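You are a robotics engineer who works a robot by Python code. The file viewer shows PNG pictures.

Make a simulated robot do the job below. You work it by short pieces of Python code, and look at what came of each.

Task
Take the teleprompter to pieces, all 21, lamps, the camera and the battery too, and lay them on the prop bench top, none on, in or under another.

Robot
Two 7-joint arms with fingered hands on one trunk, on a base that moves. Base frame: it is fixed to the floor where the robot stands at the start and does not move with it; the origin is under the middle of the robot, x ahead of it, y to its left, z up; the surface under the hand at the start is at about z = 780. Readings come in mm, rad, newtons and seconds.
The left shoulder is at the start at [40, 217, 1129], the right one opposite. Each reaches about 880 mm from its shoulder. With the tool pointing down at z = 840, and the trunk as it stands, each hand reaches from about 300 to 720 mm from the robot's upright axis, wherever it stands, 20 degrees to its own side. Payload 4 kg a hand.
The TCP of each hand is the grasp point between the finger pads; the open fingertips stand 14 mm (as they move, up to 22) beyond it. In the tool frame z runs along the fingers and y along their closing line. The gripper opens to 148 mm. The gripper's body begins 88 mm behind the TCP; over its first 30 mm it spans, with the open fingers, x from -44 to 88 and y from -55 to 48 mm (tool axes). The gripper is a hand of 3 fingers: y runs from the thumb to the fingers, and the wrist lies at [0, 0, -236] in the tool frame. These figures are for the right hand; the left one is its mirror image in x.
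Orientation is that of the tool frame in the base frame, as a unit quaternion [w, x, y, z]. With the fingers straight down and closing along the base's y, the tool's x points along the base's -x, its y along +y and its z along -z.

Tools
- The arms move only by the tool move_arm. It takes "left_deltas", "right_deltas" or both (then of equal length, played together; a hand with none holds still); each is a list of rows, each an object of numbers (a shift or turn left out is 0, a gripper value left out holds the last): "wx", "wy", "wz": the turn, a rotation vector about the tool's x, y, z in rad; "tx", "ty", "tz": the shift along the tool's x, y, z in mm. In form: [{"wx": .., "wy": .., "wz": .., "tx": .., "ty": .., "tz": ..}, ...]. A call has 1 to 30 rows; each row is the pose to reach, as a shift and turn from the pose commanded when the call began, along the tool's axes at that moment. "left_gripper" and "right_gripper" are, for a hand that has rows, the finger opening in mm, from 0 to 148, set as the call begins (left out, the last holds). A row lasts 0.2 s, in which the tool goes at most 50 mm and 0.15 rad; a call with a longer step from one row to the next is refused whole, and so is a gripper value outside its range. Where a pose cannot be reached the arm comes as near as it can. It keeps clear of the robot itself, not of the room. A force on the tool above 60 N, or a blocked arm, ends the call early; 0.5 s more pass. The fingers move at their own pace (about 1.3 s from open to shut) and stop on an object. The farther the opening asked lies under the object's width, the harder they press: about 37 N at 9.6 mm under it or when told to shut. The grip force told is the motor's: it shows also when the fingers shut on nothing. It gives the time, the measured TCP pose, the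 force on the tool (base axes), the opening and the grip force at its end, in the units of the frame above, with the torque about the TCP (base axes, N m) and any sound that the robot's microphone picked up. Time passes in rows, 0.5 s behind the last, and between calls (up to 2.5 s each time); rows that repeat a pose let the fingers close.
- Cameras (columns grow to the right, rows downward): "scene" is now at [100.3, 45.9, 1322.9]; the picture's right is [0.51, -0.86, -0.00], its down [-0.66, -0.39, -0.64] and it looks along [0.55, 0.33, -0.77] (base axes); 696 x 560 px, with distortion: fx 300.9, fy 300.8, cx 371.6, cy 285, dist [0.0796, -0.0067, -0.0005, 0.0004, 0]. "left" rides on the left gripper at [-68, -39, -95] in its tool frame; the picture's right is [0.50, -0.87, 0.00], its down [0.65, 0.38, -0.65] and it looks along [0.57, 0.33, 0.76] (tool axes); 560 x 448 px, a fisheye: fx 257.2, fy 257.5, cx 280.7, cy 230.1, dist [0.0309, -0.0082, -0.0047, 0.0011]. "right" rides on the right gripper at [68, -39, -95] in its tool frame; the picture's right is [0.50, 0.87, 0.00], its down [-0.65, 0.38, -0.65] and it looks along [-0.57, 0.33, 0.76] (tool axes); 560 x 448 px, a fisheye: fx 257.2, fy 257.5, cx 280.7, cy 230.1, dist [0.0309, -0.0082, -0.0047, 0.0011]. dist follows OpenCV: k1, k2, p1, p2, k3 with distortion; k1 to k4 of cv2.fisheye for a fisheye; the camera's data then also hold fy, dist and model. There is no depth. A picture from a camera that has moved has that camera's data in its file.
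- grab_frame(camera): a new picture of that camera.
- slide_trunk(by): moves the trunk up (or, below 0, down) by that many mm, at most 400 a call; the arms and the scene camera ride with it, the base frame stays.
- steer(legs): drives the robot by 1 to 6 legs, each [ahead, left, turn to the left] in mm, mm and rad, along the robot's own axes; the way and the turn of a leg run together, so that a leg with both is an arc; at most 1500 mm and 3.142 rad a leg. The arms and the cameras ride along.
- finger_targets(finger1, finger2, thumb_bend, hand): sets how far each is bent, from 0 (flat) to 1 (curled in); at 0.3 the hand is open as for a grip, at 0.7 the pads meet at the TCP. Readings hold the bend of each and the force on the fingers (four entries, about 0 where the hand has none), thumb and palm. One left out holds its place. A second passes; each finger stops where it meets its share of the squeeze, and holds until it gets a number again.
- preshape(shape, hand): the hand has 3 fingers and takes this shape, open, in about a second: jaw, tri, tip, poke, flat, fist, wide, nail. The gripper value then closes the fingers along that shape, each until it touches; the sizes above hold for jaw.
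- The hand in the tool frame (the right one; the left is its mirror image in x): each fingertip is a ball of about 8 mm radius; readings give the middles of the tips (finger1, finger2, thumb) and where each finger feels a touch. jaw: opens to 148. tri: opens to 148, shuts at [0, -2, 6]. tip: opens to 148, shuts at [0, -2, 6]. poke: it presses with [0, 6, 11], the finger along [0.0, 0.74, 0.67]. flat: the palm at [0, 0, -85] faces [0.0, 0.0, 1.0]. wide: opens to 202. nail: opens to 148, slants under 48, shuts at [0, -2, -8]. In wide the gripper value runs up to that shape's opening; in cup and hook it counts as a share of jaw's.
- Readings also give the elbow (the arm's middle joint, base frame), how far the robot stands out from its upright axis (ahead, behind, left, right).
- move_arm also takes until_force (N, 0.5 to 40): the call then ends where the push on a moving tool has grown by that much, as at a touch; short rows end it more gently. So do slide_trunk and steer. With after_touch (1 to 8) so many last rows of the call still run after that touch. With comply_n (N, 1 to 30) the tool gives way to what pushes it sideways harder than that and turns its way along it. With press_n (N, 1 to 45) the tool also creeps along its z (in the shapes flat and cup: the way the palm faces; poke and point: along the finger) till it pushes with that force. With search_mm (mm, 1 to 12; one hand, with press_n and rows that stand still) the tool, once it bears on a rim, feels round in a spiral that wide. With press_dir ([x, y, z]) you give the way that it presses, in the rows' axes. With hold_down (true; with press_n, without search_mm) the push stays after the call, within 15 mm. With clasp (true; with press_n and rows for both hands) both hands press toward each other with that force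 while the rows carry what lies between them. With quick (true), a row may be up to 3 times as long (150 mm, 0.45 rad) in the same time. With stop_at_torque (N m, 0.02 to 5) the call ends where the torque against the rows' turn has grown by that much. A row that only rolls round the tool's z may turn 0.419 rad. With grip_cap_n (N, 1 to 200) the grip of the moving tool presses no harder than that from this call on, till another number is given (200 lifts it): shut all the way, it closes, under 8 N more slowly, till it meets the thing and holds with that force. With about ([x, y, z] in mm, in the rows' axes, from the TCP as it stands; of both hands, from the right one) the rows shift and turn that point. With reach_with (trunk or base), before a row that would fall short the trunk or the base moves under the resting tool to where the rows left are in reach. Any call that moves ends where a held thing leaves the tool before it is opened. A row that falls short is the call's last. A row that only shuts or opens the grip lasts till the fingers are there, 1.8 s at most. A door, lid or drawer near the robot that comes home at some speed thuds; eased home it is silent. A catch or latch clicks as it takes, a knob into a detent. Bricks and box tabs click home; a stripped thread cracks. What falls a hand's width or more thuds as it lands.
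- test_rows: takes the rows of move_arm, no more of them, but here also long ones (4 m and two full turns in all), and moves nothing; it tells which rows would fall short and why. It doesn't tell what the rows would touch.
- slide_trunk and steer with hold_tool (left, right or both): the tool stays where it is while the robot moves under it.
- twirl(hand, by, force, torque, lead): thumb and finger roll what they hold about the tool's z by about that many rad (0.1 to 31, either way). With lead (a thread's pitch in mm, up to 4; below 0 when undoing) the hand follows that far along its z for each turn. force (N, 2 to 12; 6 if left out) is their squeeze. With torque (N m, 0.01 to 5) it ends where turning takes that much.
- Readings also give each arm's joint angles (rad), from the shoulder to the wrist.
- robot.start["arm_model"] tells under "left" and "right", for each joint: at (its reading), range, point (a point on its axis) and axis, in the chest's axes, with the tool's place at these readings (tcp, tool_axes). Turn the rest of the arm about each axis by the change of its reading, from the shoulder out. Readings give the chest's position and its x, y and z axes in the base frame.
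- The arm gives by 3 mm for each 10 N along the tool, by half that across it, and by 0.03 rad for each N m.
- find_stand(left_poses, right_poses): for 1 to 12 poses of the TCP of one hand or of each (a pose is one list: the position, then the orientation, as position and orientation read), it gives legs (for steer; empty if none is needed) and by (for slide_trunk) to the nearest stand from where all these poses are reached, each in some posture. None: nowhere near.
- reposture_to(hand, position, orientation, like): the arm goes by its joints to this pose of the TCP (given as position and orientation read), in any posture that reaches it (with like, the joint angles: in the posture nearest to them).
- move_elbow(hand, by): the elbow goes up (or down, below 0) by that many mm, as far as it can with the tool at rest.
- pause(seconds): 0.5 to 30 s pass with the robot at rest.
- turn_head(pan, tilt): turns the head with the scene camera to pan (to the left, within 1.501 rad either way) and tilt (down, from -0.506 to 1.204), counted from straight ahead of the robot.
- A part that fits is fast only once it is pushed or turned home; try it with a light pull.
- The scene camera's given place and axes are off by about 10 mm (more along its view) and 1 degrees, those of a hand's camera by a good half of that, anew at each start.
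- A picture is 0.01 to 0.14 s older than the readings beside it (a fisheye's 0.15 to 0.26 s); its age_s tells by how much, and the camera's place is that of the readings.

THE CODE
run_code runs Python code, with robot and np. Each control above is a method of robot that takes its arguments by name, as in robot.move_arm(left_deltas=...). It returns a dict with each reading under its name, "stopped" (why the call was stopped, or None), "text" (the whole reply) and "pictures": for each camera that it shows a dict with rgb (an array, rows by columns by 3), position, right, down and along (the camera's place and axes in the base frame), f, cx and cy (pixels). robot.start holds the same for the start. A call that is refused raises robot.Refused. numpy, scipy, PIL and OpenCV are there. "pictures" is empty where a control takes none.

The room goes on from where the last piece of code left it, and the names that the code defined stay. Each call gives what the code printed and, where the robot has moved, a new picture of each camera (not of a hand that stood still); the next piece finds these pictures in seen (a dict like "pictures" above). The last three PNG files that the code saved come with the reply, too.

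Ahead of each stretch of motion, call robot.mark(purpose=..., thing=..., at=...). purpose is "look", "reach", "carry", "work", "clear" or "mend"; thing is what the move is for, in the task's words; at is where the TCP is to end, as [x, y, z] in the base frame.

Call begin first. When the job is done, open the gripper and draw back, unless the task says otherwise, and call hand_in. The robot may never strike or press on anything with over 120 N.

Request:
begin()

```text
The code runs in /workdir/runs/start0.
time_s: 0.0
left_position: [412.1, 283.5, 1245.1]
left_orientation: [0.001, -0.001, 1.0, -0.001]
left_force: [-0.5, -0.1, -0.5]
left_torque: [0.0, 0.01, 0.03]
left_opening: 147.8
left_gripper_force: 0.0
left_shape: jaw
left_bend: [0.3, 0.3, 0.3]
left_finger forces: [0.1, 0.1, 0.0, 0.0, 0.1, 0.1]
left_fingertips: [[-71.1, 41.3, 5.5], [71.0, 40.8, 6.0], [-0.3, -81.7, 6.0]]
left_joint angles: [2.532, 0.742, -1.895, 1.508, -1.927, 2.562, -1.817]
left_elbow: [213.5, 443.6, 1362.5]
right_position: [501.0, -35.4, 1143.7]
right_orientation: [-0.001, -0.001, 1.0, 0.0]
right_force: [-0.3, 0.1, 0.7]
right_torque: [0.03, 0.02, -0.02]
right_opening: 147.8
right_gripper_force: 0.1
right_shape: jaw
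right_bend: [0.3, 0.3, 0.3]
right_finger forces: [0.0, 0.0, 0.0, 0.0, 0.0, 0.0]
right_fingertips: [[71.9, 40.8, 6.2], [-71.0, 41.5, 6.3], [0.5, -82.2, 5.6]]
right_joint angles: [1.918, 0.199, -1.276, 1.3, -2.429, 2.656, 1.667]
right_elbow: [376.3, -258.2, 1261.2]
trunk travel left (down, up): [-299.0, 206.0]
robot x, y, heading: [1.1, -1.2, 0.001]
stands out: [583.0, 276.0, 521.0, 334.0]
chest position: [5.0, 1.1, 1128.2]
chest axes: [[1.0, 0.0, -0.0044], [0.0, 1.0, -0.0011], [0.0044, 0.0011, 1.0]]
head pan, tilt: [0.538, 0.873]
at 0 s; pictures: scene, right, left
```

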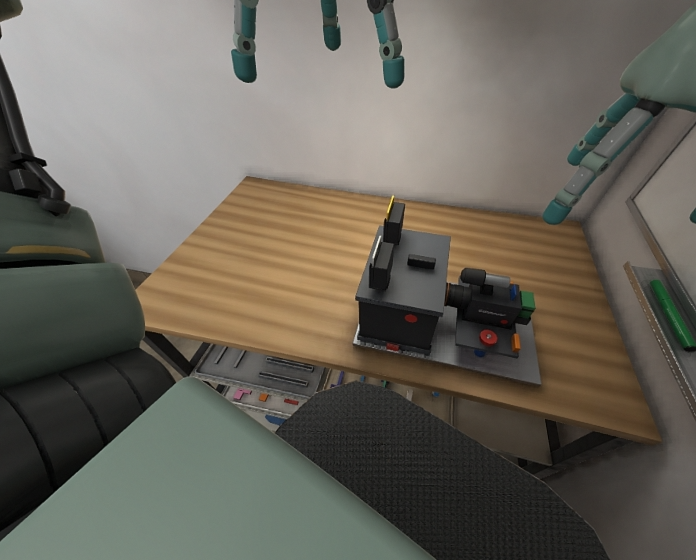

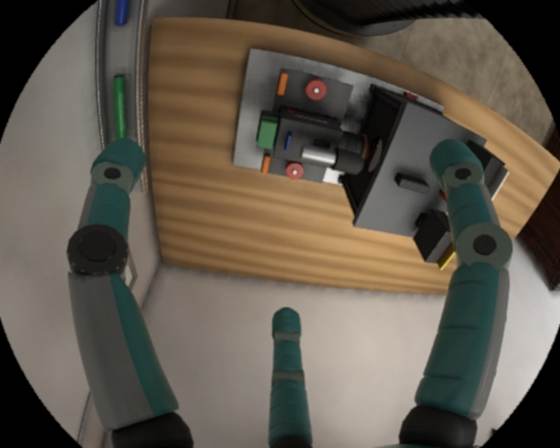

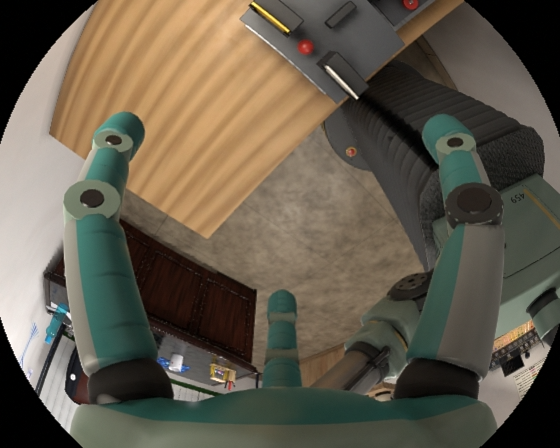

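```python
import cv2, os, json
from PIL import Image
print(robot.start.keys())
for k,v in robot.start['pictures'].items():
    print(k,{a:(b if a!='rgb' else b.shape) for a,b in v.items()})
print(robot.start['arm_model'])
P0=robot.start['pictures']
def crop(p,box,s,name):
    im=p['rgb'] if isinstance(p,dict) else p
    x0,y0,x1,y1=box
    c=cv2.resize(np.ascontiguousarray(im[y0:y1,x0:x1]),None,fx=s,fy=s,interpolation=cv2.INTER_CUBIC)
    Image.fromarray(c).save(name)
crop(P0['scene'],(340,180,560,400),5,'a.png')
crop(P0['right'],(220,30,520,280),4,'b.png')
crop(P0['left'],(230,0,450,130),5,'c.png')
print(os.getcwd(), os.listdir('.'))
```

```text
dict_keys(['stopped', 'text', 'time_s', 'left_position', 'left_orientation', 'left_force', 'left_torque', 'left_opening', 'left_gripper_force', 'left_shape', 'left_bend', 'left_finger forces', 'left_fingertips', 'left_joint angles', 'left_elbow', 'right_position', 'right_orientation', 'right_force', 'right_torque', 'right_opening', 'right_gripper_force', 'right_shape', 'right_bend', 'right_finger forces', 'right_fingertips', 'right_joint angles', 'right_elbow', 'trunk travel left (down, up)', 'robot x, y, heading', 'stands out', 'chest position', 'chest axes', 'head pan, tilt', 'pictures', 'arm_model'])
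scene {'position': array([ 100.3,   45.9, 1322.9]), 'right': array([ 0.5118, -0.8591, -0.0013]), 'down': array([-0.6612, -0.3929, -0.6391]), 'along': array([ 0.5485,  0.3279, -0.7691]), 'f': 300.9, 'cx': 371.6, 'cy': 285.0, 'fy': 300.8, 'dist': array([ 0.0796, -0.0067, -0.0005,  0.0004,  0.    ]), 'model': 'radial', 'age_s': 0.12, 'rgb': (560, 696, 3)}
right {'position': array([ 433. ,  -75.3, 1240.9]), 'right': array([-0.4991,  0.8666,  0.002 ]), 'down': array([0.6565, 0.3766, 0.6536]), 'along': array([ 0.5656,  0.3274, -0.7569]), 'f': 257.2, 'cx': 280.7, 'cy': 230.1, 'fy': 257.5, 'dist': array([ 0.0309, -0.0082, -0.0047,  0.0011]), 'model': 'fisheye', 'age_s': 0.182, 'rgb': (448, 560, 3)}
left {'position': array([ 479.3,  244.3, 1339.5]), 'right': array([-0.499 , -0.8666,  0.0014]), 'down': array([-0.6552,  0.3782,  0.654 ]), 'along': array([-0.5673,  0.3255, -0.7564]), 'f': 257.2, 'cx': 280.7, 'cy': 230.1, 'fy': 257.5, 'dist': array([ 0.0309, -0.0082, -0.0047,  0.0011]), 'model': 'fisheye', 'age_s': 0.237, 'rgb': (448, 560, 3)}
{'left': {'at': [2.53195, 0.74246, -1.89473, 1.50831, -1.92684, 2.56249, -1.81759], 'range': [[-1.15192, 2.96706], [-0.40143, 2.56563], [-2.56563, 2.56563], [0.03491, 2.51327], [-2.86234, 2.86234], [-2.86234, 2.86234], [-3.00197, 3.00197]], 'point': [[35.1, 145.1, 1.1], [35.1, 215.3, 1.2], [81.0, 289.3, 67.7], [207.0, 441.0, 233.2], [276.3, 404.3, 284.7], [399.4, 280.5, 356.9], [399.8, 280.6, 301.9]], 'axis': [[0.0, -1.0, -0.0011], [-0.8223, -0.0006, 0.569], [-0.4192, -0.6755, -0.6066], [0.6571, 0.2353, -0.7161], [-0.6514, 0.6553, -0.3824], [-0.2163, 0.8393, 0.4988], [-0.008, -0.0004, 1.0]], 'slides': [False, False, False, False, False, False, False], 'tcp': [401.3, 280.6, 121.3], 'tool_axes': [[-1.0, -0.0009, -0.008], [-0.0009, 1.0, 0.0004], [0.008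, 0.0004, -1.0]]}, 'right': {'at': [1.91742, 0.19844, -1.27514, 1.29957, -2.42897, 2.65622, 1.66679], 'range': [[-1.15192, 2.96706], [-0.40143, 2.56563], [-2.56563, 2.56563], [0.03491, 2.51327], [-2.86234, 2.86234], [-2.86234, 2.86234], [-3.00197, 3.00197]], 'point': [[35.1, -147.7, 0.8], [35.1, -217.8, 0.7], [135.9, -239.5, 37.6], [373.6, -261.8, 134.0], [428.2, -199.5, 178.1], [488.8, -38.9, 256.9], [489.2, -38.8, 201.9]], 'axis': [[0.0, -1.0, -0.0011], [0.3439, 0.0011, -0.939], [0.9206, -0.1976, 0.3369], [-0.3829, -0.2866, 0.8782], [0.3208, 0.8503, 0.4173], [-0.0791, 0.863, -0.499], [0.0077, 0.0021, -1.0]], 'slides': [False, False, False, False, False, False, False], 'tcp': [490.6, -38.4, 21.3], 'tool_axes': [[-1.0, 0.0001, -0.0077], [0.0001, 1.0, 0.0021], [0.0077, 0.0021, -1.0]]}}
/workdir/runs/start0 ['now.json', '.link', '.new', 'a.png', '.mark', 'c.png', '.shown', 'printed.txt', 'pics', 'b.png']
at 0 s; pictures: a.png, b.png, c.png
```

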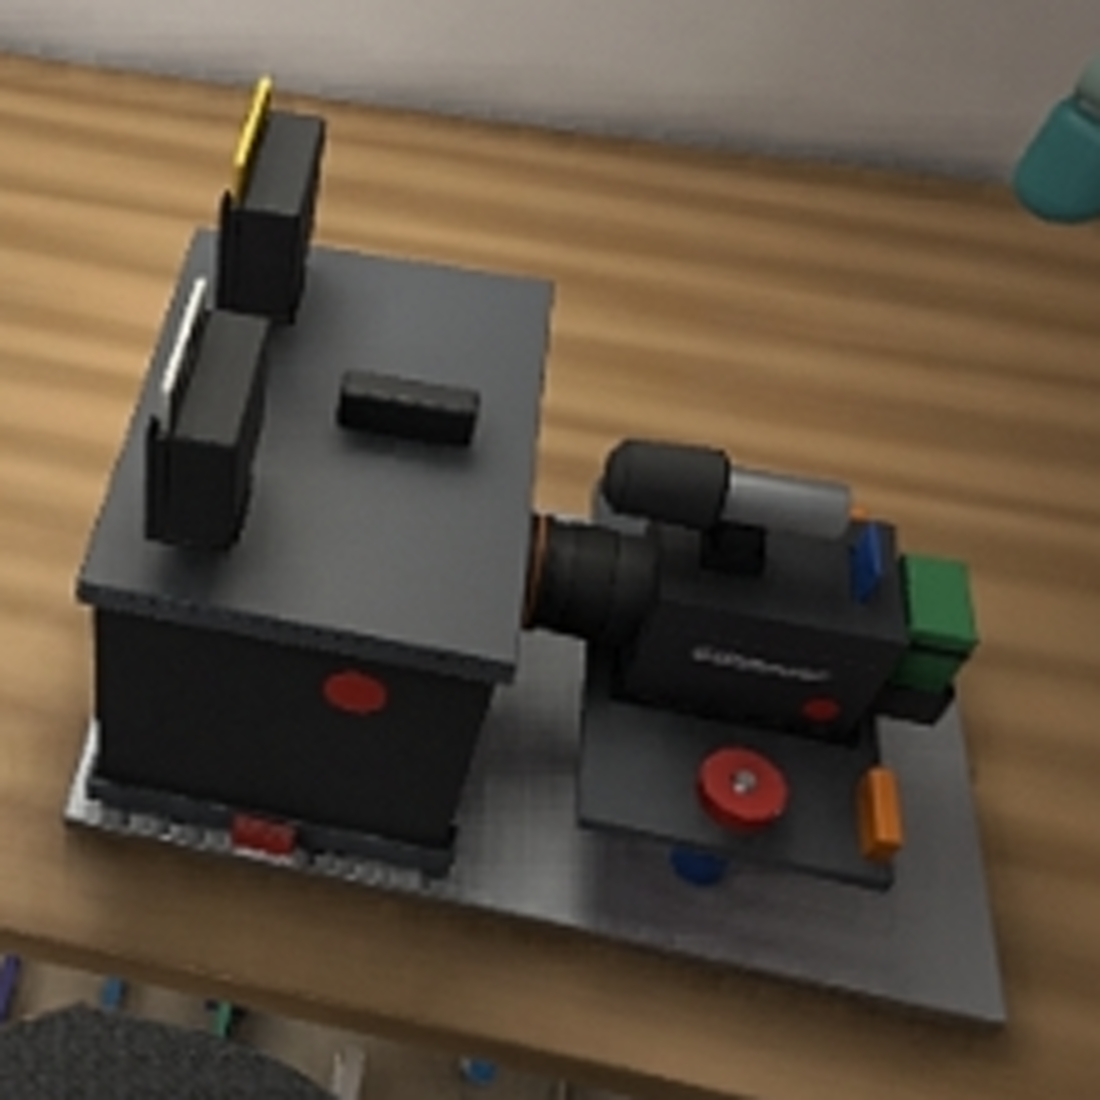

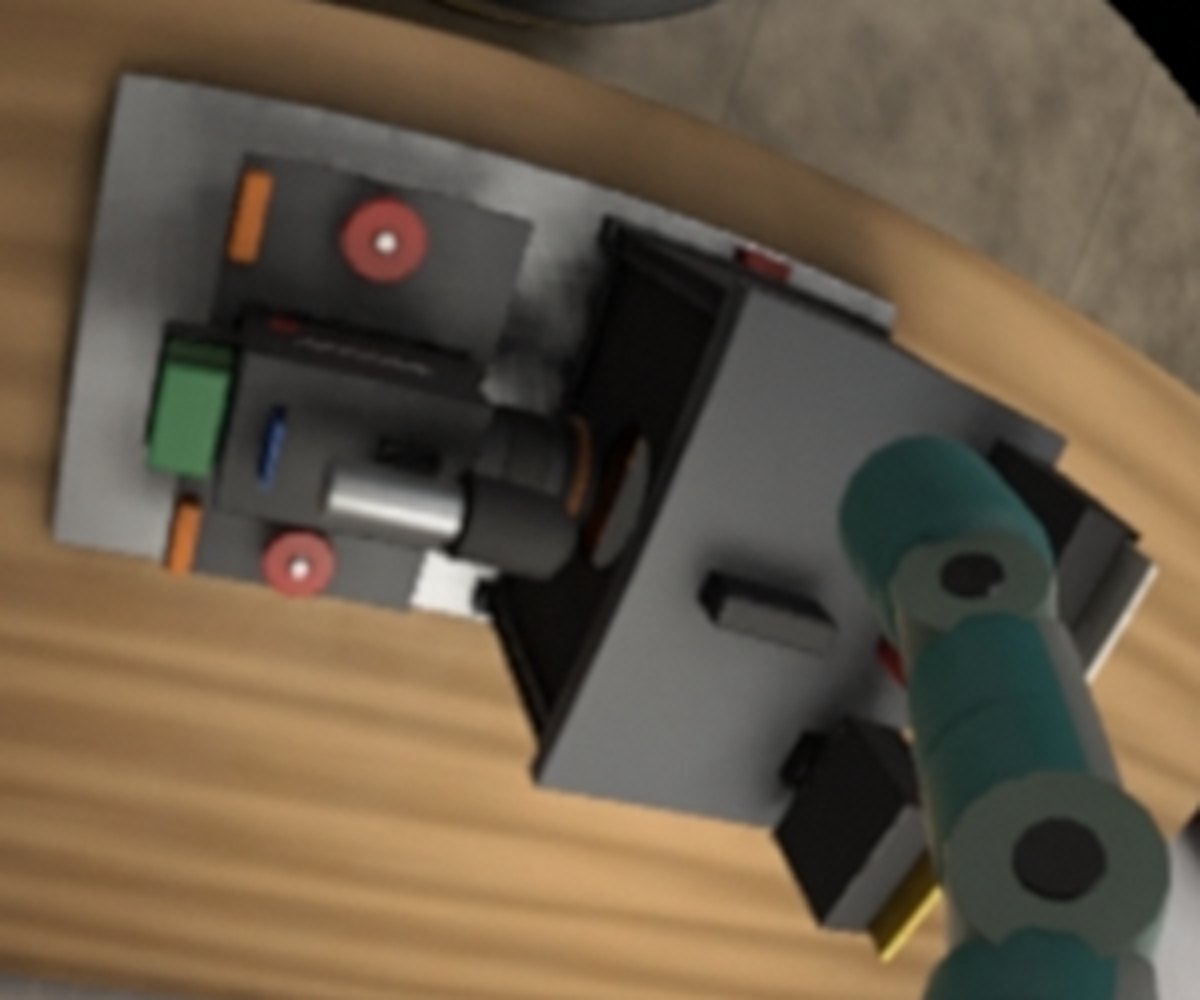

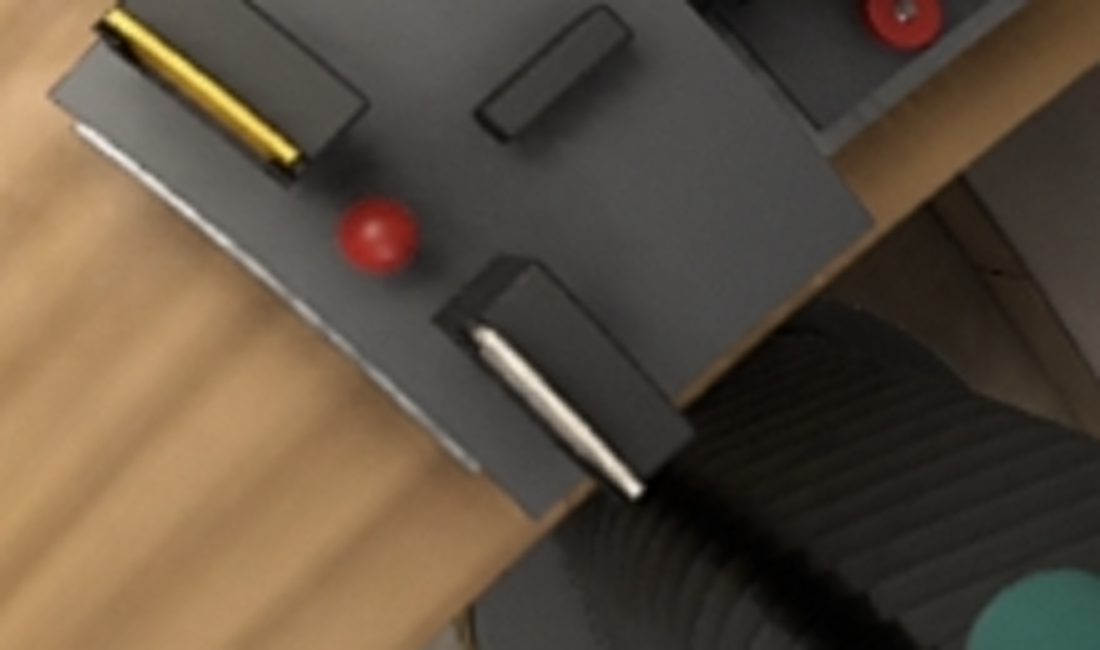

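```python
from scipy.spatial.transform import Rotation as Rot
from scipy.optimize import least_squares
np.set_printoptions(precision=1,suppress=True,linewidth=160)
def K(p): return np.array([[p['f'],0,p['cx']],[0,p.get('fy',p['f']),p['cy']],[0,0,1.]])
def Rc(p):
    M=np.array([p['right'],p['down'],p['along']],float)
    U,S,Vt=np.linalg.svd(M); return U@Vt
def ray(p,u,v):
    pt=np.array([[[u,v]]],float)
    if p['model']=='fisheye': x=cv2.fisheye.undistortPoints(pt,K(p),np.array(p['dist'],float))[0,0]
    else: x=cv2.undistortPointsIter(pt,K(p),np.array(p['dist'],float),None,None,(3,100,1e-9))[0,0] if hasattr(cv2,'undistortPointsIter') else cv2.undistortPoints(pt,K(p),np.array(p['dist'],float))[0,0]
    d=Rc(p).T@np.array([x[0],x[1],1.]); return np.array(p['position'],float),d/np.linalg.norm(d)
def proj(p,P):
    P=np.atleast_2d(np.array(P,float)); X=(P-p['position'])@Rc(p).T
    if p['model']=='fisheye':
        r=np.hypot(X[:,0],X[:,1])+1e-12; th=np.arctan2(r,X[:,2]); k=p['dist']
        td=th*(1+k[0]*th**2+k[1]*th**4+k[2]*th**6+k[3]*th**8)
        x=X[:,0]/r*td; y=X[:,1]/r*td
    else:
        a=X[:,0]/X[:,2]; b=X[:,1]/X[:,2]; k=p['dist']; r2=a*a+b*b
        s=1+k[0]*r2+k[1]*r2**2+k[4]*r2**3
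        x=a*s+2*k[2]*a*b+k[3]*(r2+2*a*a); y=b*s+k[2]*(r2+2*b*b)+2*k[3]*a*b
    return np.stack([p['f']*x+p['cx'],p['fy']*y+p['cy']],1)
def onz(p,u,v,z):
    o,d=ray(p,u,v); return o+d*(z-o[2])/d[2]
def tri(obs):
    A=np.zeros((3,3));b=np.zeros(3);R=[]
    for p,u,v in obs:
        o,d=ray(p,u,v);M=np.eye(3)-np.outer(d,d);A+=M;b+=M@o;R.append((o,M))
    X=np.linalg.solve(A,b); return X,[round(float(np.linalg.norm(M@(X-o))),1) for o,M in R]
def cc(box,s): return lambda u,v:(box[0]+(u+.5)/s-.5, box[1]+(v+.5)/s-.5)
S0,R0,L0=P0['scene'],P0['right'],P0['left']
a=cc((340,180),5); b=cc((220,30),4); c=cc((230,0),5)
pts={
'nut near':[(S0,*a(743,778)),(R0,*b(386,243)),(L0,*c(905,10))],
'lid near right':[(S0,*a(513,665)),(R0,*b(750,290)),(L0,*c(873,220))],
'lid far right':[(S0,*a(553,283)),(R0,*b(538,780))],
'lid near left':[(S0,*a(78,583)),(R0,*b(1066,440)),(L0,*c(535,518))],
'lid far left':[(S0,*a(198,230)),(L0,*c(50,95))],
'base near right':[(S0,*a(1004,1018)),(R0,*b(123,74))],
'base near left':[(S0,*a(66,820)),(R0,*b(895,305))],
'handle':[(S0,*a(410,385)),(R0,*b(775,625)),(L0,*c(555,72))],
'yel far':[(S0,*a(265,78)),(R0,*b(885,957)),(L0,*c(112,15))],
'white near':[(S0,*a(168,392)),(R0,*b(1155,568)),(L0,*c(638,493))],
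'batt':[(S0,*a(940,598)),(R0,*b(190,420))],
'orange near':[(S0,*a(886,805)),(R0,*b(250,217))],
'card':[(S0,*a(874,550)),(R0,*b(270,455))],
}
for k,v in pts.items(): print(k,*tri(v))
for n,(u,v) in {'far left':(247,176),'far right':(583,221),'near right':(662,440),'left':(137,291)}.items(): print(n,onz(S0,u,v,780))
for n,(u,v) in {'near right':(152,17),'far right':(161,263)}.items(): print(n,onz(R0,u,v,780))
for n,(u,v) in {'near left':(208,238),'far left':(50,132)}.items(): print(n,onz(L0,u,v,780))
```

```text
nut near [458.8   1.6 847.8] [13.8, 7.2, 12.7]
lid near right [399.6  83.7 932.8] [12.0, 6.5, 12.2]
lid far right [597.3 157.3 913. ] [10.2, 10.2]
lid near left [353.5 221.2 936.2] [9.8, 8.7, 9.8]
lid far left [542.4 281.7 915.6] [8.3, 8.3]
base near right [ 465.2 -114.1  746.7] [3.7, 3.7]
base near left [340.2 236.5 777.6] [4.6, 4.6]
handle [478.  159.7 954.1] [12.2, 9.0, 9.8]
yel far [ 534.4  253.  1018.6] [15.1, 12.7, 8.9]
white near [ 374.1  200.4 1020.3] [10.9, 10.0, 8.5]
batt [562.7 -26.4 849.8] [3.2, 3.2]
orange near [487.4 -40.4 811.7] [0.0, 0.0]
card [552.4   3.3 872.2] [3.5, 3.5]
far left [676.5 862.1 780. ]
far right [ 974.9 -100.6  780. ]
near right [ 448.4 -272.3  780. ]
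left [206.4 715.9 780. ]
near right [ 475.4 -299.6  780. ]
far right [1058.3 -113.4  780. ]
near left [142.4 691.5 780. ]
far left [702.7 866.8 780. ]
at 0 s; pictures: none, as the robot has not moved
```

```python
def q2R(q): return Rot.from_quat([q[1],q[2],q[3],q[0]]).as_matrix()
def R2q(R):
    q=Rot.from_matrix(R).as_quat(); return [float(q[3]),float(q[0]),float(q[1]),float(q[2])]
st=robot.start
def tips(r,h): return np.array(r[h+'_position'])+np.array(r[h+'_fingertips'])@q2R(r[h+'_orientation']).T
def draw(p,P,box,s,name,rad=None):
    x0,y0,x1,y1=box
    im=cv2.resize(np.ascontiguousarray(p['rgb'][y0:y1,x0:x1]),None,fx=s,fy=s,interpolation=cv2.INTER_CUBIC)
    for X in P:
        X=np.array(X,float)
        if rad:
            d=X-p['position'];d/=np.linalg.norm(d);e=np.cross(d,[0.3,0.5,1]);e/=np.linalg.norm(e);f=np.cross(d,e)
            C=[X+rad*(np.cos(t)*e+np.sin(t)*f) for t in np.linspace(0,6.28,24)]
        else: C=[X]
        for u,v in proj(p,C):
            cv2.circle(im,(int((u-x0+.5)*s),int((v-y0+.5)*s)),1 if rad else 3,(255,0,255),-1)
    Image.fromarray(im).save(name)
draw(R0,tips(st,'right'),(60,110,520,380),3,'a.png',8)
draw(L0,tips(st,'left'),(60,90,520,360),3,'b.png',8)
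draw(S0,list(tips(st,'left'))+list(tips(st,'right')),(200,0,696,260),3,'c.png',8)
print(os.listdir('pics'))
```

```text
['001_scene.png', '001_right.png', '000_scene.png', '000_left.json', '001_right.json', '000_left.png', '000_scene.json', '000_right.png', '001_left.png', '001_left.json', '001_scene.json', '000_right.json']
at 0 s; pictures: a.png, b.png, c.png
```

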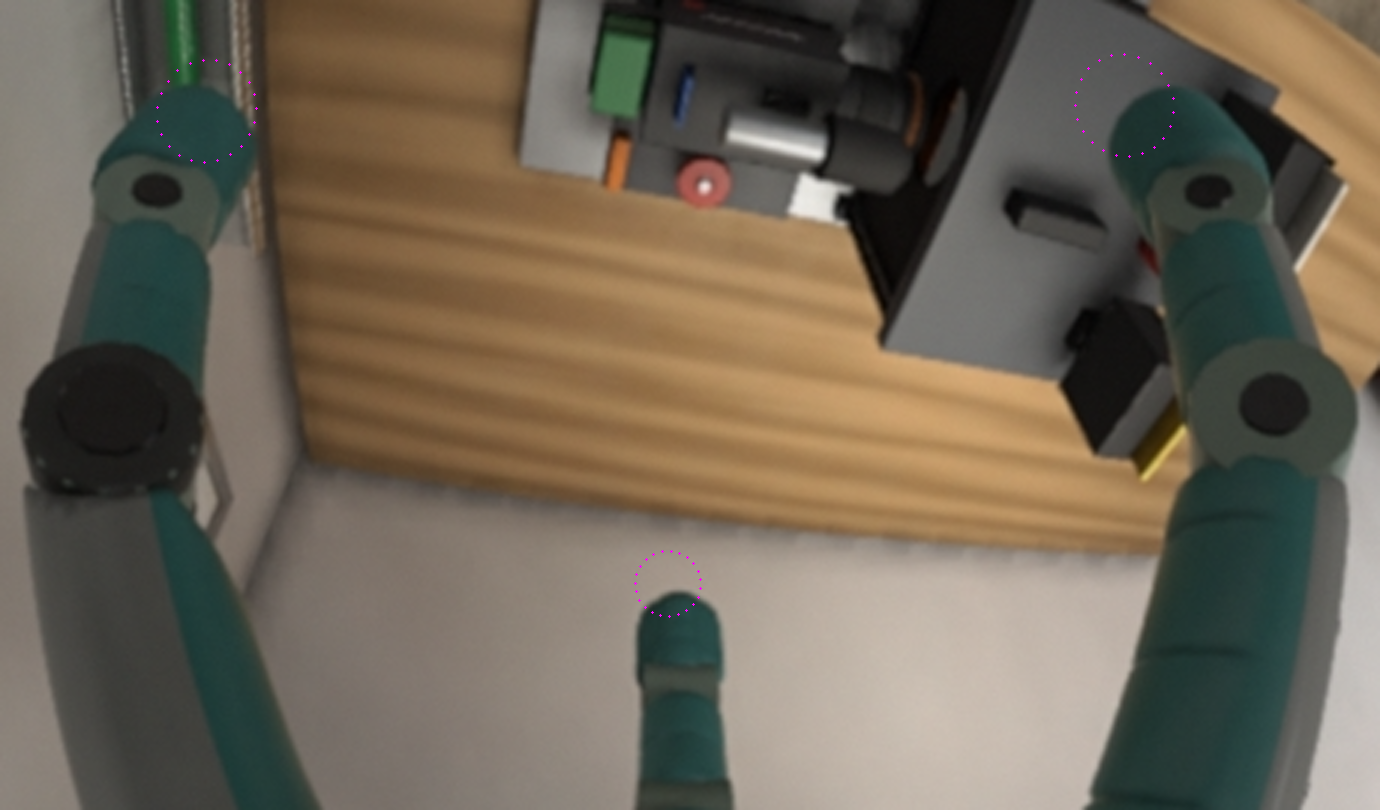

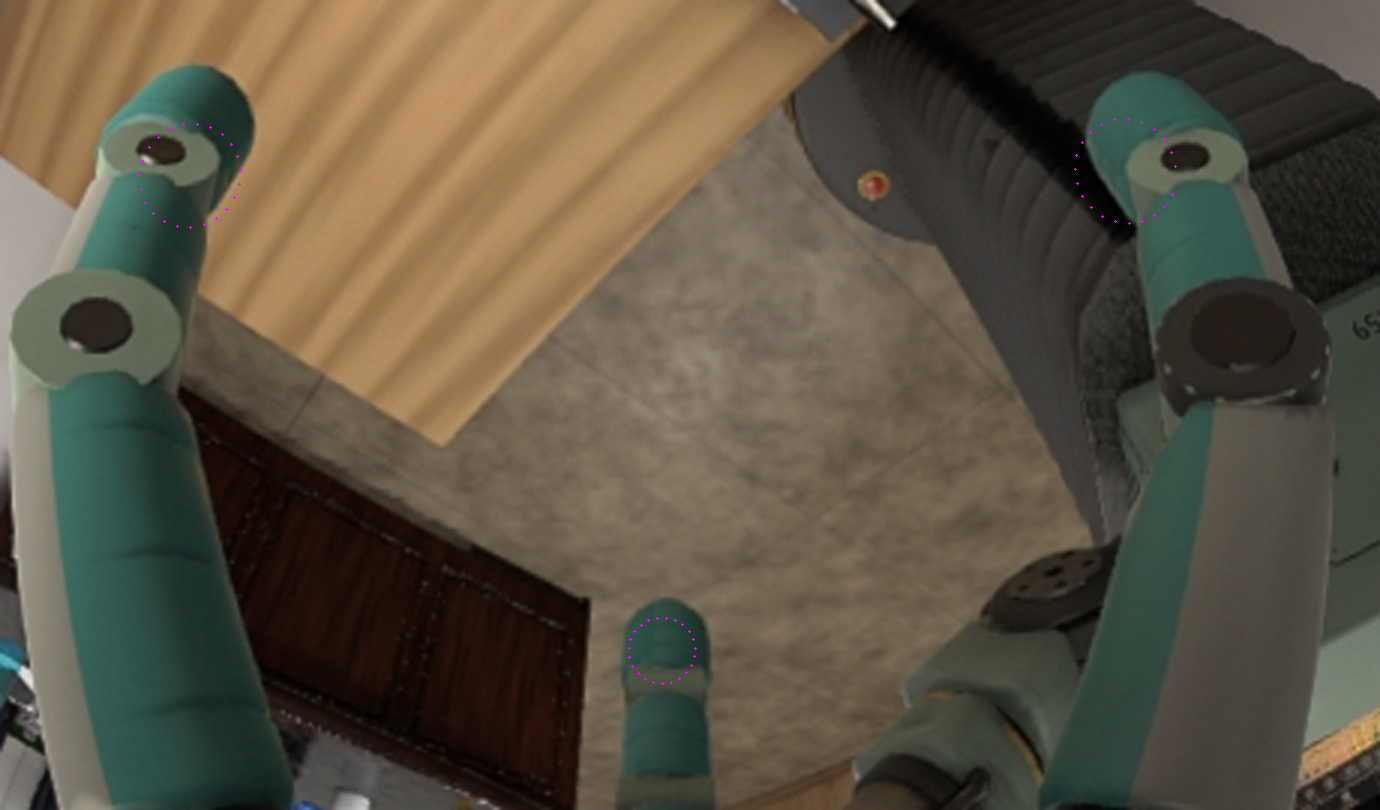

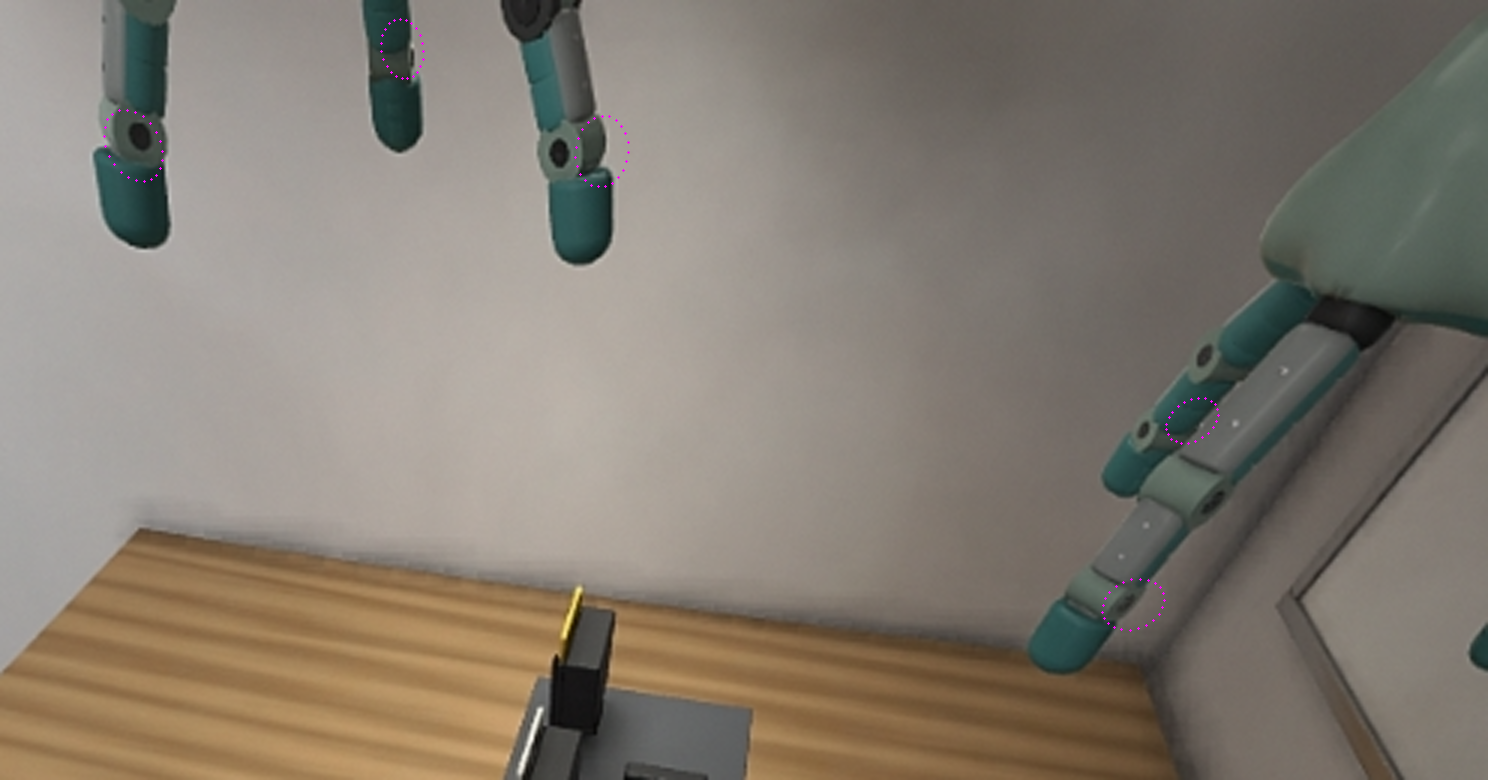

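```python
CAL={k:np.zeros(6) for k in ('scene','left','right')}
PIC={}
def addpic(name,p,cam):
    q=dict(p); q['cam']=cam; PIC[name]=q; return q
def cor(p,cal=None):
    if isinstance(p,str): p=PIC[p]
    c=(cal or CAL)[p['cam']]; R=Rc(p); R2=Rot.from_rotvec(c[:3]).as_matrix()@R
    q=dict(p); q['position']=np.array(p['position'])+R.T@c[3:]; q['right'],q['down'],q['along']=R2; return q
addpic('S0',S0,'scene');addpic('R0',R0,'right');addpic('L0',L0,'left')
OBS={}  # name -> list of (pic,u,v)
nm={id(S0):'S0',id(R0):'R0',id(L0):'L0'}
for k,v in pts.items(): OBS[k]=[(nm[id(p)],u,w) for p,u,w in v]
for k in ('card','orange near','batt'): OBS.pop(k)
OBS['T far left']=[('S0',247,176),('L0',50,132)]
OBS['T far right']=[('S0',583,221),('R0',161,263)]
OBS['T near right']=[('S0',662,440),('R0',152,17)]
KN=[]
a=cc((60,110),3);b=cc((60,90),3);c=cc((200,0),3)
tr,tl=tips(st,'right'),tips(st,'left')
def near(p,T,uv):
    return T[np.argmin(np.linalg.norm(proj(p,T)-uv,axis=1))]
for uv in [a(200,140),a(1163,140),a(678,625)]: KN.append(('R0',near(R0,tr,uv),uv,2.))
for uv in [b(200,118),b(1141,125),b(667,633)]: KN.append(('L0',near(L0,tl,uv),uv,2.))
for uv in [c(140,215),c(397,122),c(580,230)]: KN.append(('S0',near(S0,tl,np.array(uv)-[0,25]),uv,2.))
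for uv in [c(1063,640),c(1128,472)]: KN.append(('S0',near(S0,tr,np.array(uv)+[20,-15]),uv,2.))
def BA(verbose=True):
    global X3
    names=list(OBS); cams=list(CAL)
    X0=[tri([(cor(p),u,v) for p,u,v in OBS[n]])[0] for n in names]
    x0=np.concatenate([CAL[c] for c in cams]+X0)
    def f(x,rep=False):
        cal={c:x[6*i:6*i+6] for i,c in enumerate(cams)}; X=x[18:].reshape(-1,3)
        cp={}; 
        def g(p):
            if p not in cp: cp[p]=cor(p,cal)
            return cp[p]
        r=[]
        for i,n in enumerate(names):
            e=[proj(g(p),X[i])[0]-[u,v] for p,u,v in OBS[n]]
            if rep: print(n,X[i],[(o[0],round(float(np.linalg.norm(k)),1)) for o,k in zip(OBS[n],e)])
            r+= [k/0.7 for k in e]
            if n.startswith('T '): r.append([(X[i][2]-ZT)/ZTs])
        for p,P,uv,s in KN:
            e=proj(g(p),P)[0]-uv; r.append(e/s)
            if rep: print('known',p,e)
        for c in cams:
            r.append(cal[c][:3]/(0.02 if c=='scene' else .012)); r.append(cal[c][3:]/(12 if c=='scene' else 6))
        return np.concatenate(r)
    s=least_squares(f,x0,x_scale=np.r_[np.tile([.01]*3+[3]*3,3),np.ones(len(x0)-18)*3],loss='soft_l1')
    for i,c in enumerate(cams): CAL[c]=s.x[6*i:6*i+6].copy(); print(c,np.degrees(CAL[c][:3]),CAL[c][3:])
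    X3=dict(zip(names,s.x[18:].reshape(-1,3)))
    if verbose: f(s.x,True)
ZT=780;ZTs=6
BA()
```

```text
scene [-0.7 -0.4  0.8] [  6.5  -2.8 -20.3]
left [-0.4  0.1  0.6] [-1.4  7.8  2.9]
right [-0.5 -0.   0. ] [-2.9 -6.   5.6]
nut near [461.6  -3.1 853.4] [('S0', 0.1), ('R0', 0.1), ('L0', 0.1)]
lid near right [402.7  79.  935.3] [('S0', 0.3), ('R0', 0.2), ('L0', 0.7)]
lid far right [585.1 138.4 937.8] [('S0', 0.2), ('R0', 0.1)]
lid near left [356.1 219.1 935.6] [('S0', 0.2), ('R0', 0.3), ('L0', 0.5)]
lid far left [542.4 280.6 934.7] [('S0', 0.2), ('L0', 0.1)]
base near right [ 457.9 -117.8  791.5] [('S0', 0.1), ('R0', 0.1)]
base near left [342.8 221.3 791. ] [('S0', 0.0), ('R0', 0.0)]
handle [480.7 156.1 955.5] [('S0', 1.2), ('R0', 0.5), ('L0', 0.6)]
yel far [ 537.3  252.2 1020. ] [('S0', 0.3), ('R0', 0.1), ('L0', 0.2)]
white near [ 376.8  198.4 1020.8] [('S0', 0.7), ('R0', 0.7), ('L0', 0.7)]
T far left [702.1 887.5 777.9] [('S0', 0.2), ('L0', 0.2)]
T far right [1035.5 -117.9  780.9] [('S0', 0.5), ('R0', 0.5)]
T near right [ 472.  -301.1  778.8] [('S0', 0.1), ('R0', 0.2)]
known R0 [-0.6  0.9]
known R0 [-0.3  0.4]
known R0 [ 0.5 -1.3]
known L0 [-0.3  0.9]
known L0 [-0.   1.1]
known L0 [ 0.1 -1.6]
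known S0 [1.7 0. ]
known S0 [ 0.1 -0.9]
known S0 [-1.1 -0.3]
known S0 [0.4 3.2]
known S0 [0.7 1.2]
at 0 s; pictures: none, as the robot has not moved
```

```python
TH=np.radians(18.4)
RT=Rot.from_euler('z',TH).as_matrix()
def toT(P): return np.array(P,float)@RT
def toB(P): return np.array(P,float)@RT.T
def T3(*obs):
    X,e=tri([(cor(p),u,v) for p,u,v in obs]); return toT(X),e
def Z(p,u,v,z): return toT(onz(cor(p),u,v,z))
for k,v in X3.items(): print(k,toT(v))
a=cc((340,180),5); b=cc((220,30),4); c=cc((230,0),5)
print('yel near',T3(('S0',*a(241,165)),('L0',*c(298,160))))
print('white far',T3(('S0',*a(202,282)),('L0',*c(480,332)),('R0',*b(1090,678))))
print('lampF top near back',T3(('S0',*a(302,213)),('L0',*c(370,103))))
print('lampF top far back',T3(('S0',*a(326,120)),('R0',*b(825,926))))
print('lampN top near back',T3(('S0',*a(240,447)),('L0',*c(693,430))))
print('lampN top far back',T3(('S0',*a(269,318)),('L0',*c(535,262))))
print('tally',T3(('R0',*b(905,660)),('L0',*c(378,236))))
for k in ('card','orange near','batt'): print(k,T3(*[(nm[id(p)],u,v) for p,u,v in pts[k]]))
print('mic back',T3(('S0',*a(848,510)),('R0',*b(330,495))))
print('mic front',T3(('S0',*a(605,478)),('R0',*b(575,535))))
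print('sled near front',T3(('S0',*a(580,820)),('R0',*b(533,222))))
print('sled near back',T3(('S0',*a(893,882)),('R0',*b(245,153))))
print('red tab',T3(('S0',*a(264,825)),('R0',*b(763,258))))
print('nut far',Z('R0',*b(299,568),853))
print('base far right',Z('R0',*b(55,540),791))
print('table near left',Z('L0',208,238,779))
crop(S0,(430,250,550,390),9,'a.png')
crop(S0,(345,190,465,365),7,'b.png')
crop(R0,(245,60,395,200),8,'c.png')
```

```text
nut near [ 437.1 -148.7  853.4]
lid near right [407.  -52.1 935.3]
lid far right [598.9 -53.3 937.8]
lid near left [407.   95.5 935.6]
lid far left [603.2  95.  934.7]
base near right [ 397.3 -256.3  791.5]
base near left [395.2 101.7 791. ]
handle [505.4  -3.6 955.5]
yel far [ 589.4   69.8 1020. ]
white near [ 420.2   69.3 1020.8]
T far left [946.3 620.5 777.9]
T far right [ 945.4 -438.8  780.9]
T near right [ 352.8 -434.6  778.8]
yel near (array([ 534.5,   68.7, 1020.9]), [0.8, 0.8])
white far (array([ 469.6,   70.3, 1019.7]), [2.5, 5.9, 7.4])
lampF top near back (array([ 532.5,   45.6, 1005.9]), [0.8, 0.8])
lampF top far back (array([ 589. ,   45.1, 1007.1]), [0.6, 0.6])
lampN top near back (array([ 417.1,   45.8, 1004.5]), [0.8, 0.8])
lampN top far back (array([ 476.6,   46.8, 1005.1]), [0.2, 0.2])
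tally (array([505.9,  65.9, 946.7]), [1.7, 1.7])
card (array([ 505.1, -177.7,  913.8]), [0.1, 0.1])
orange near (array([ 438.5, -197.9,  852.3]), [0.4, 0.4])
batt (array([ 503.6, -205.7,  896.6]), [1.0, 1.0])
mic back (array([ 504.8, -160.4,  934.6]), [2.3, 2.3])
mic front (array([500.5, -77.8, 934. ]), [1.2, 1.2])
sled near front (array([416.3, -94.2, 835.6]), [0.4, 0.4])
sled near back (array([ 417.2, -204.1,  836. ]), [0.5, 0.5])
red tab (array([401.5,  20.2, 805.2]), [2.3, 2.3])
nut far [ 573.9 -149.   853. ]
base far right [ 611.8 -255.7  791. ]
table near left [351.7 619.1 779. ]
at 0 s; pictures: a.png, b.png, c.png
```

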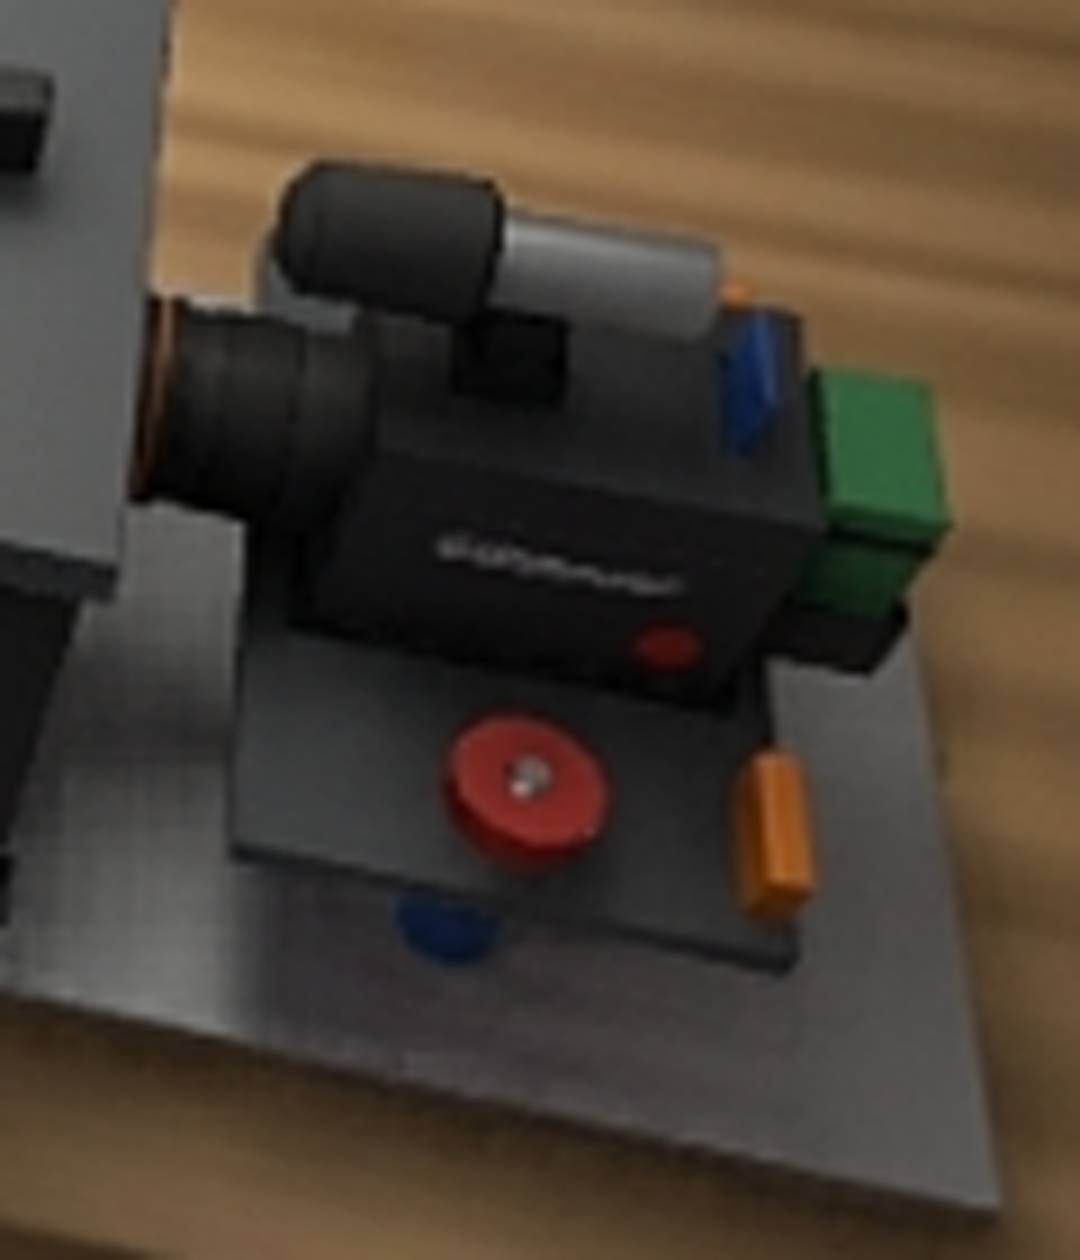

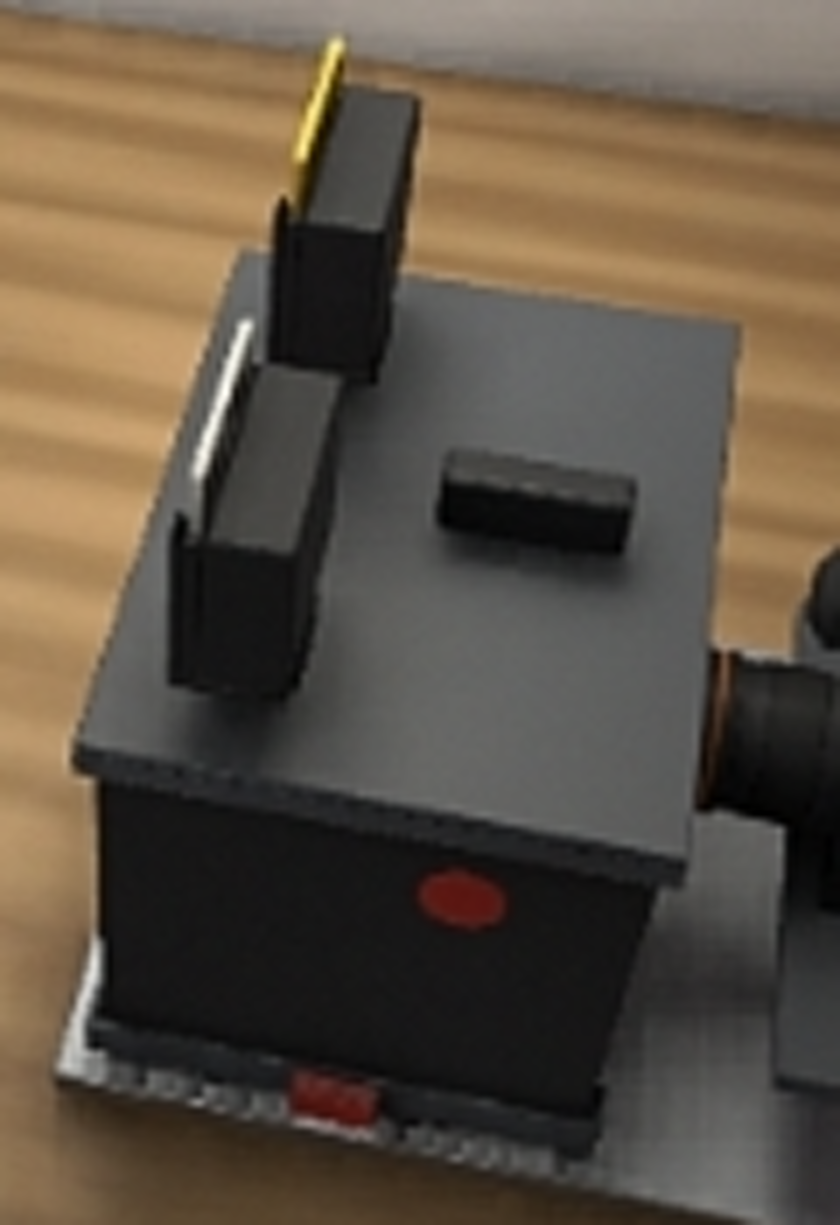

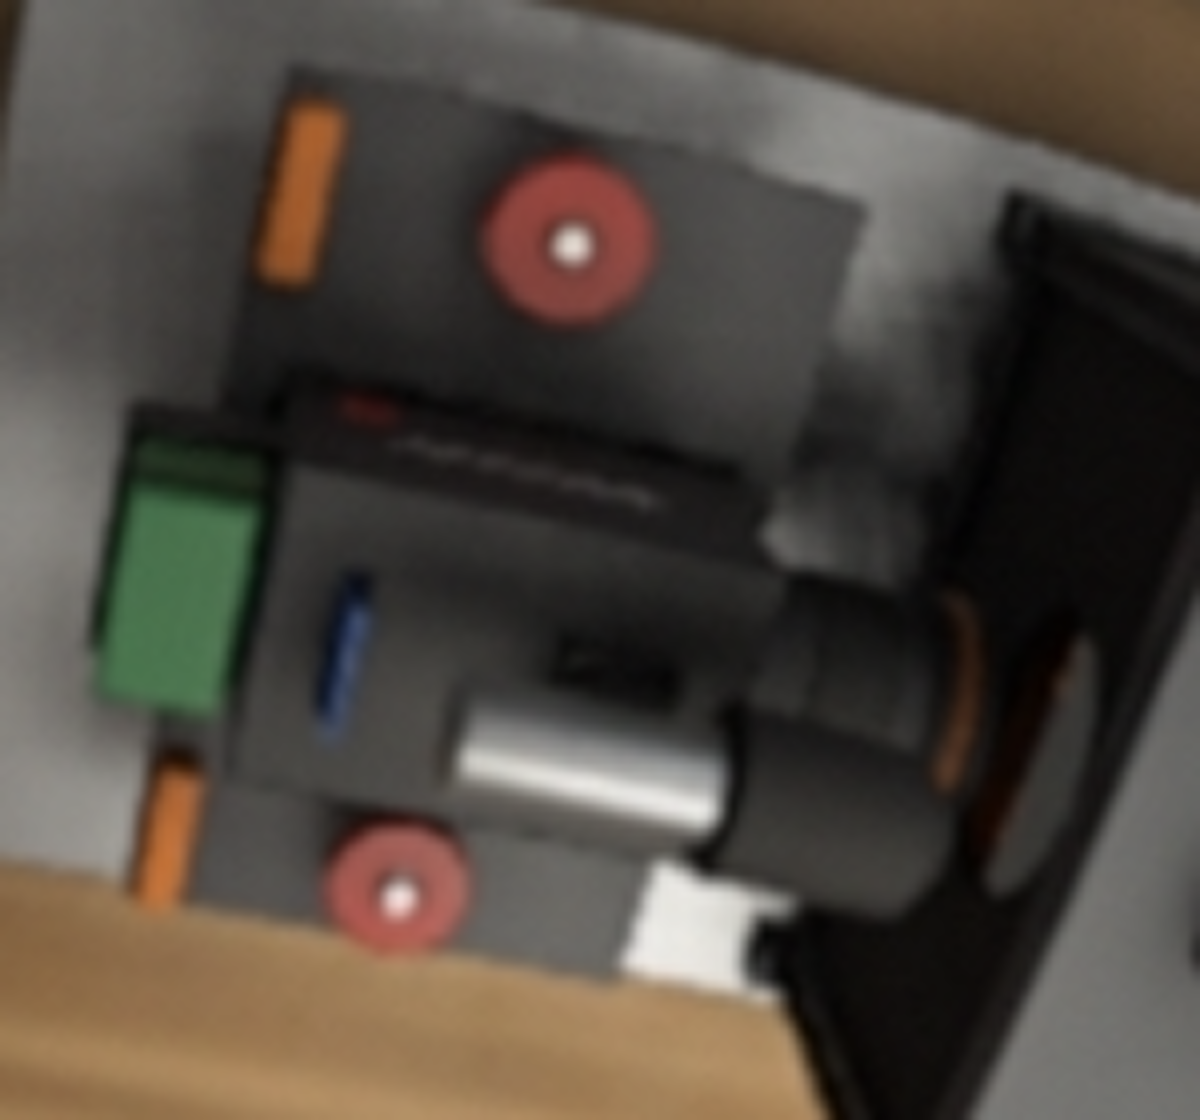

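```python
crop(S0,(560,80,696,460),3,'a.png')
crop(R0,(40,0,200,448),3,'b.png')
print('marker',T3(('S0',655,282),('R0',121,140)))
print('marker2',T3(('S0',690,348),('R0',120,77)))
print('tray end',T3(('S0',625,263),('R0',146,192)))
print('wb corner',T3(('S0',628,200),('R0',137,276)))
AM=st['arm_model']
def fk(h,q):
    m=AM[h]; R=np.eye(3); t=np.zeros(3); P=[]; A=[]
    for i in range(7):
        p=R@np.array(m['point'][i])+t; ax=R@np.array(m['axis'][i]); ax/=np.linalg.norm(ax); P.append(p);A.append(ax)
        Ri=Rot.from_rotvec(ax*(q[i]-m['at'][i])).as_matrix(); R=Ri@R; t=Ri@(t-p)+p
    return R@np.array(m['tcp'])+t, R@np.array(m['tool_axes']).T, np.array(P), np.array(A)
for h in ('left','right'):
    p,R,P,A=fk(h,st[h+'_joint angles']); print(p,np.linalg.norm(P[3]-P[1]),np.linalg.norm(P[5]-P[3]),np.linalg.norm(p-P[5]))
```

```text
marker (array([ 503.9, -361.1,  981.1]), [9.2, 9.2])
marker2 (array([ 438.4, -406.9,  921.8]), [1.7, 1.7])
tray end (array([ 610.9, -374.5,  922.2]), [0.3, 0.3])
wb corner (array([ 809.7, -422.2,  935.7]), [1.1, 1.1])
[401.5 280.6 121.3] 366.4888800506938 279.42745128387566 235.6076823910323
[490.7 -38.7  21.4] 366.4520958085864 279.39194697368856 235.60740650466914
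at 0 s; pictures: a.png, b.png
```

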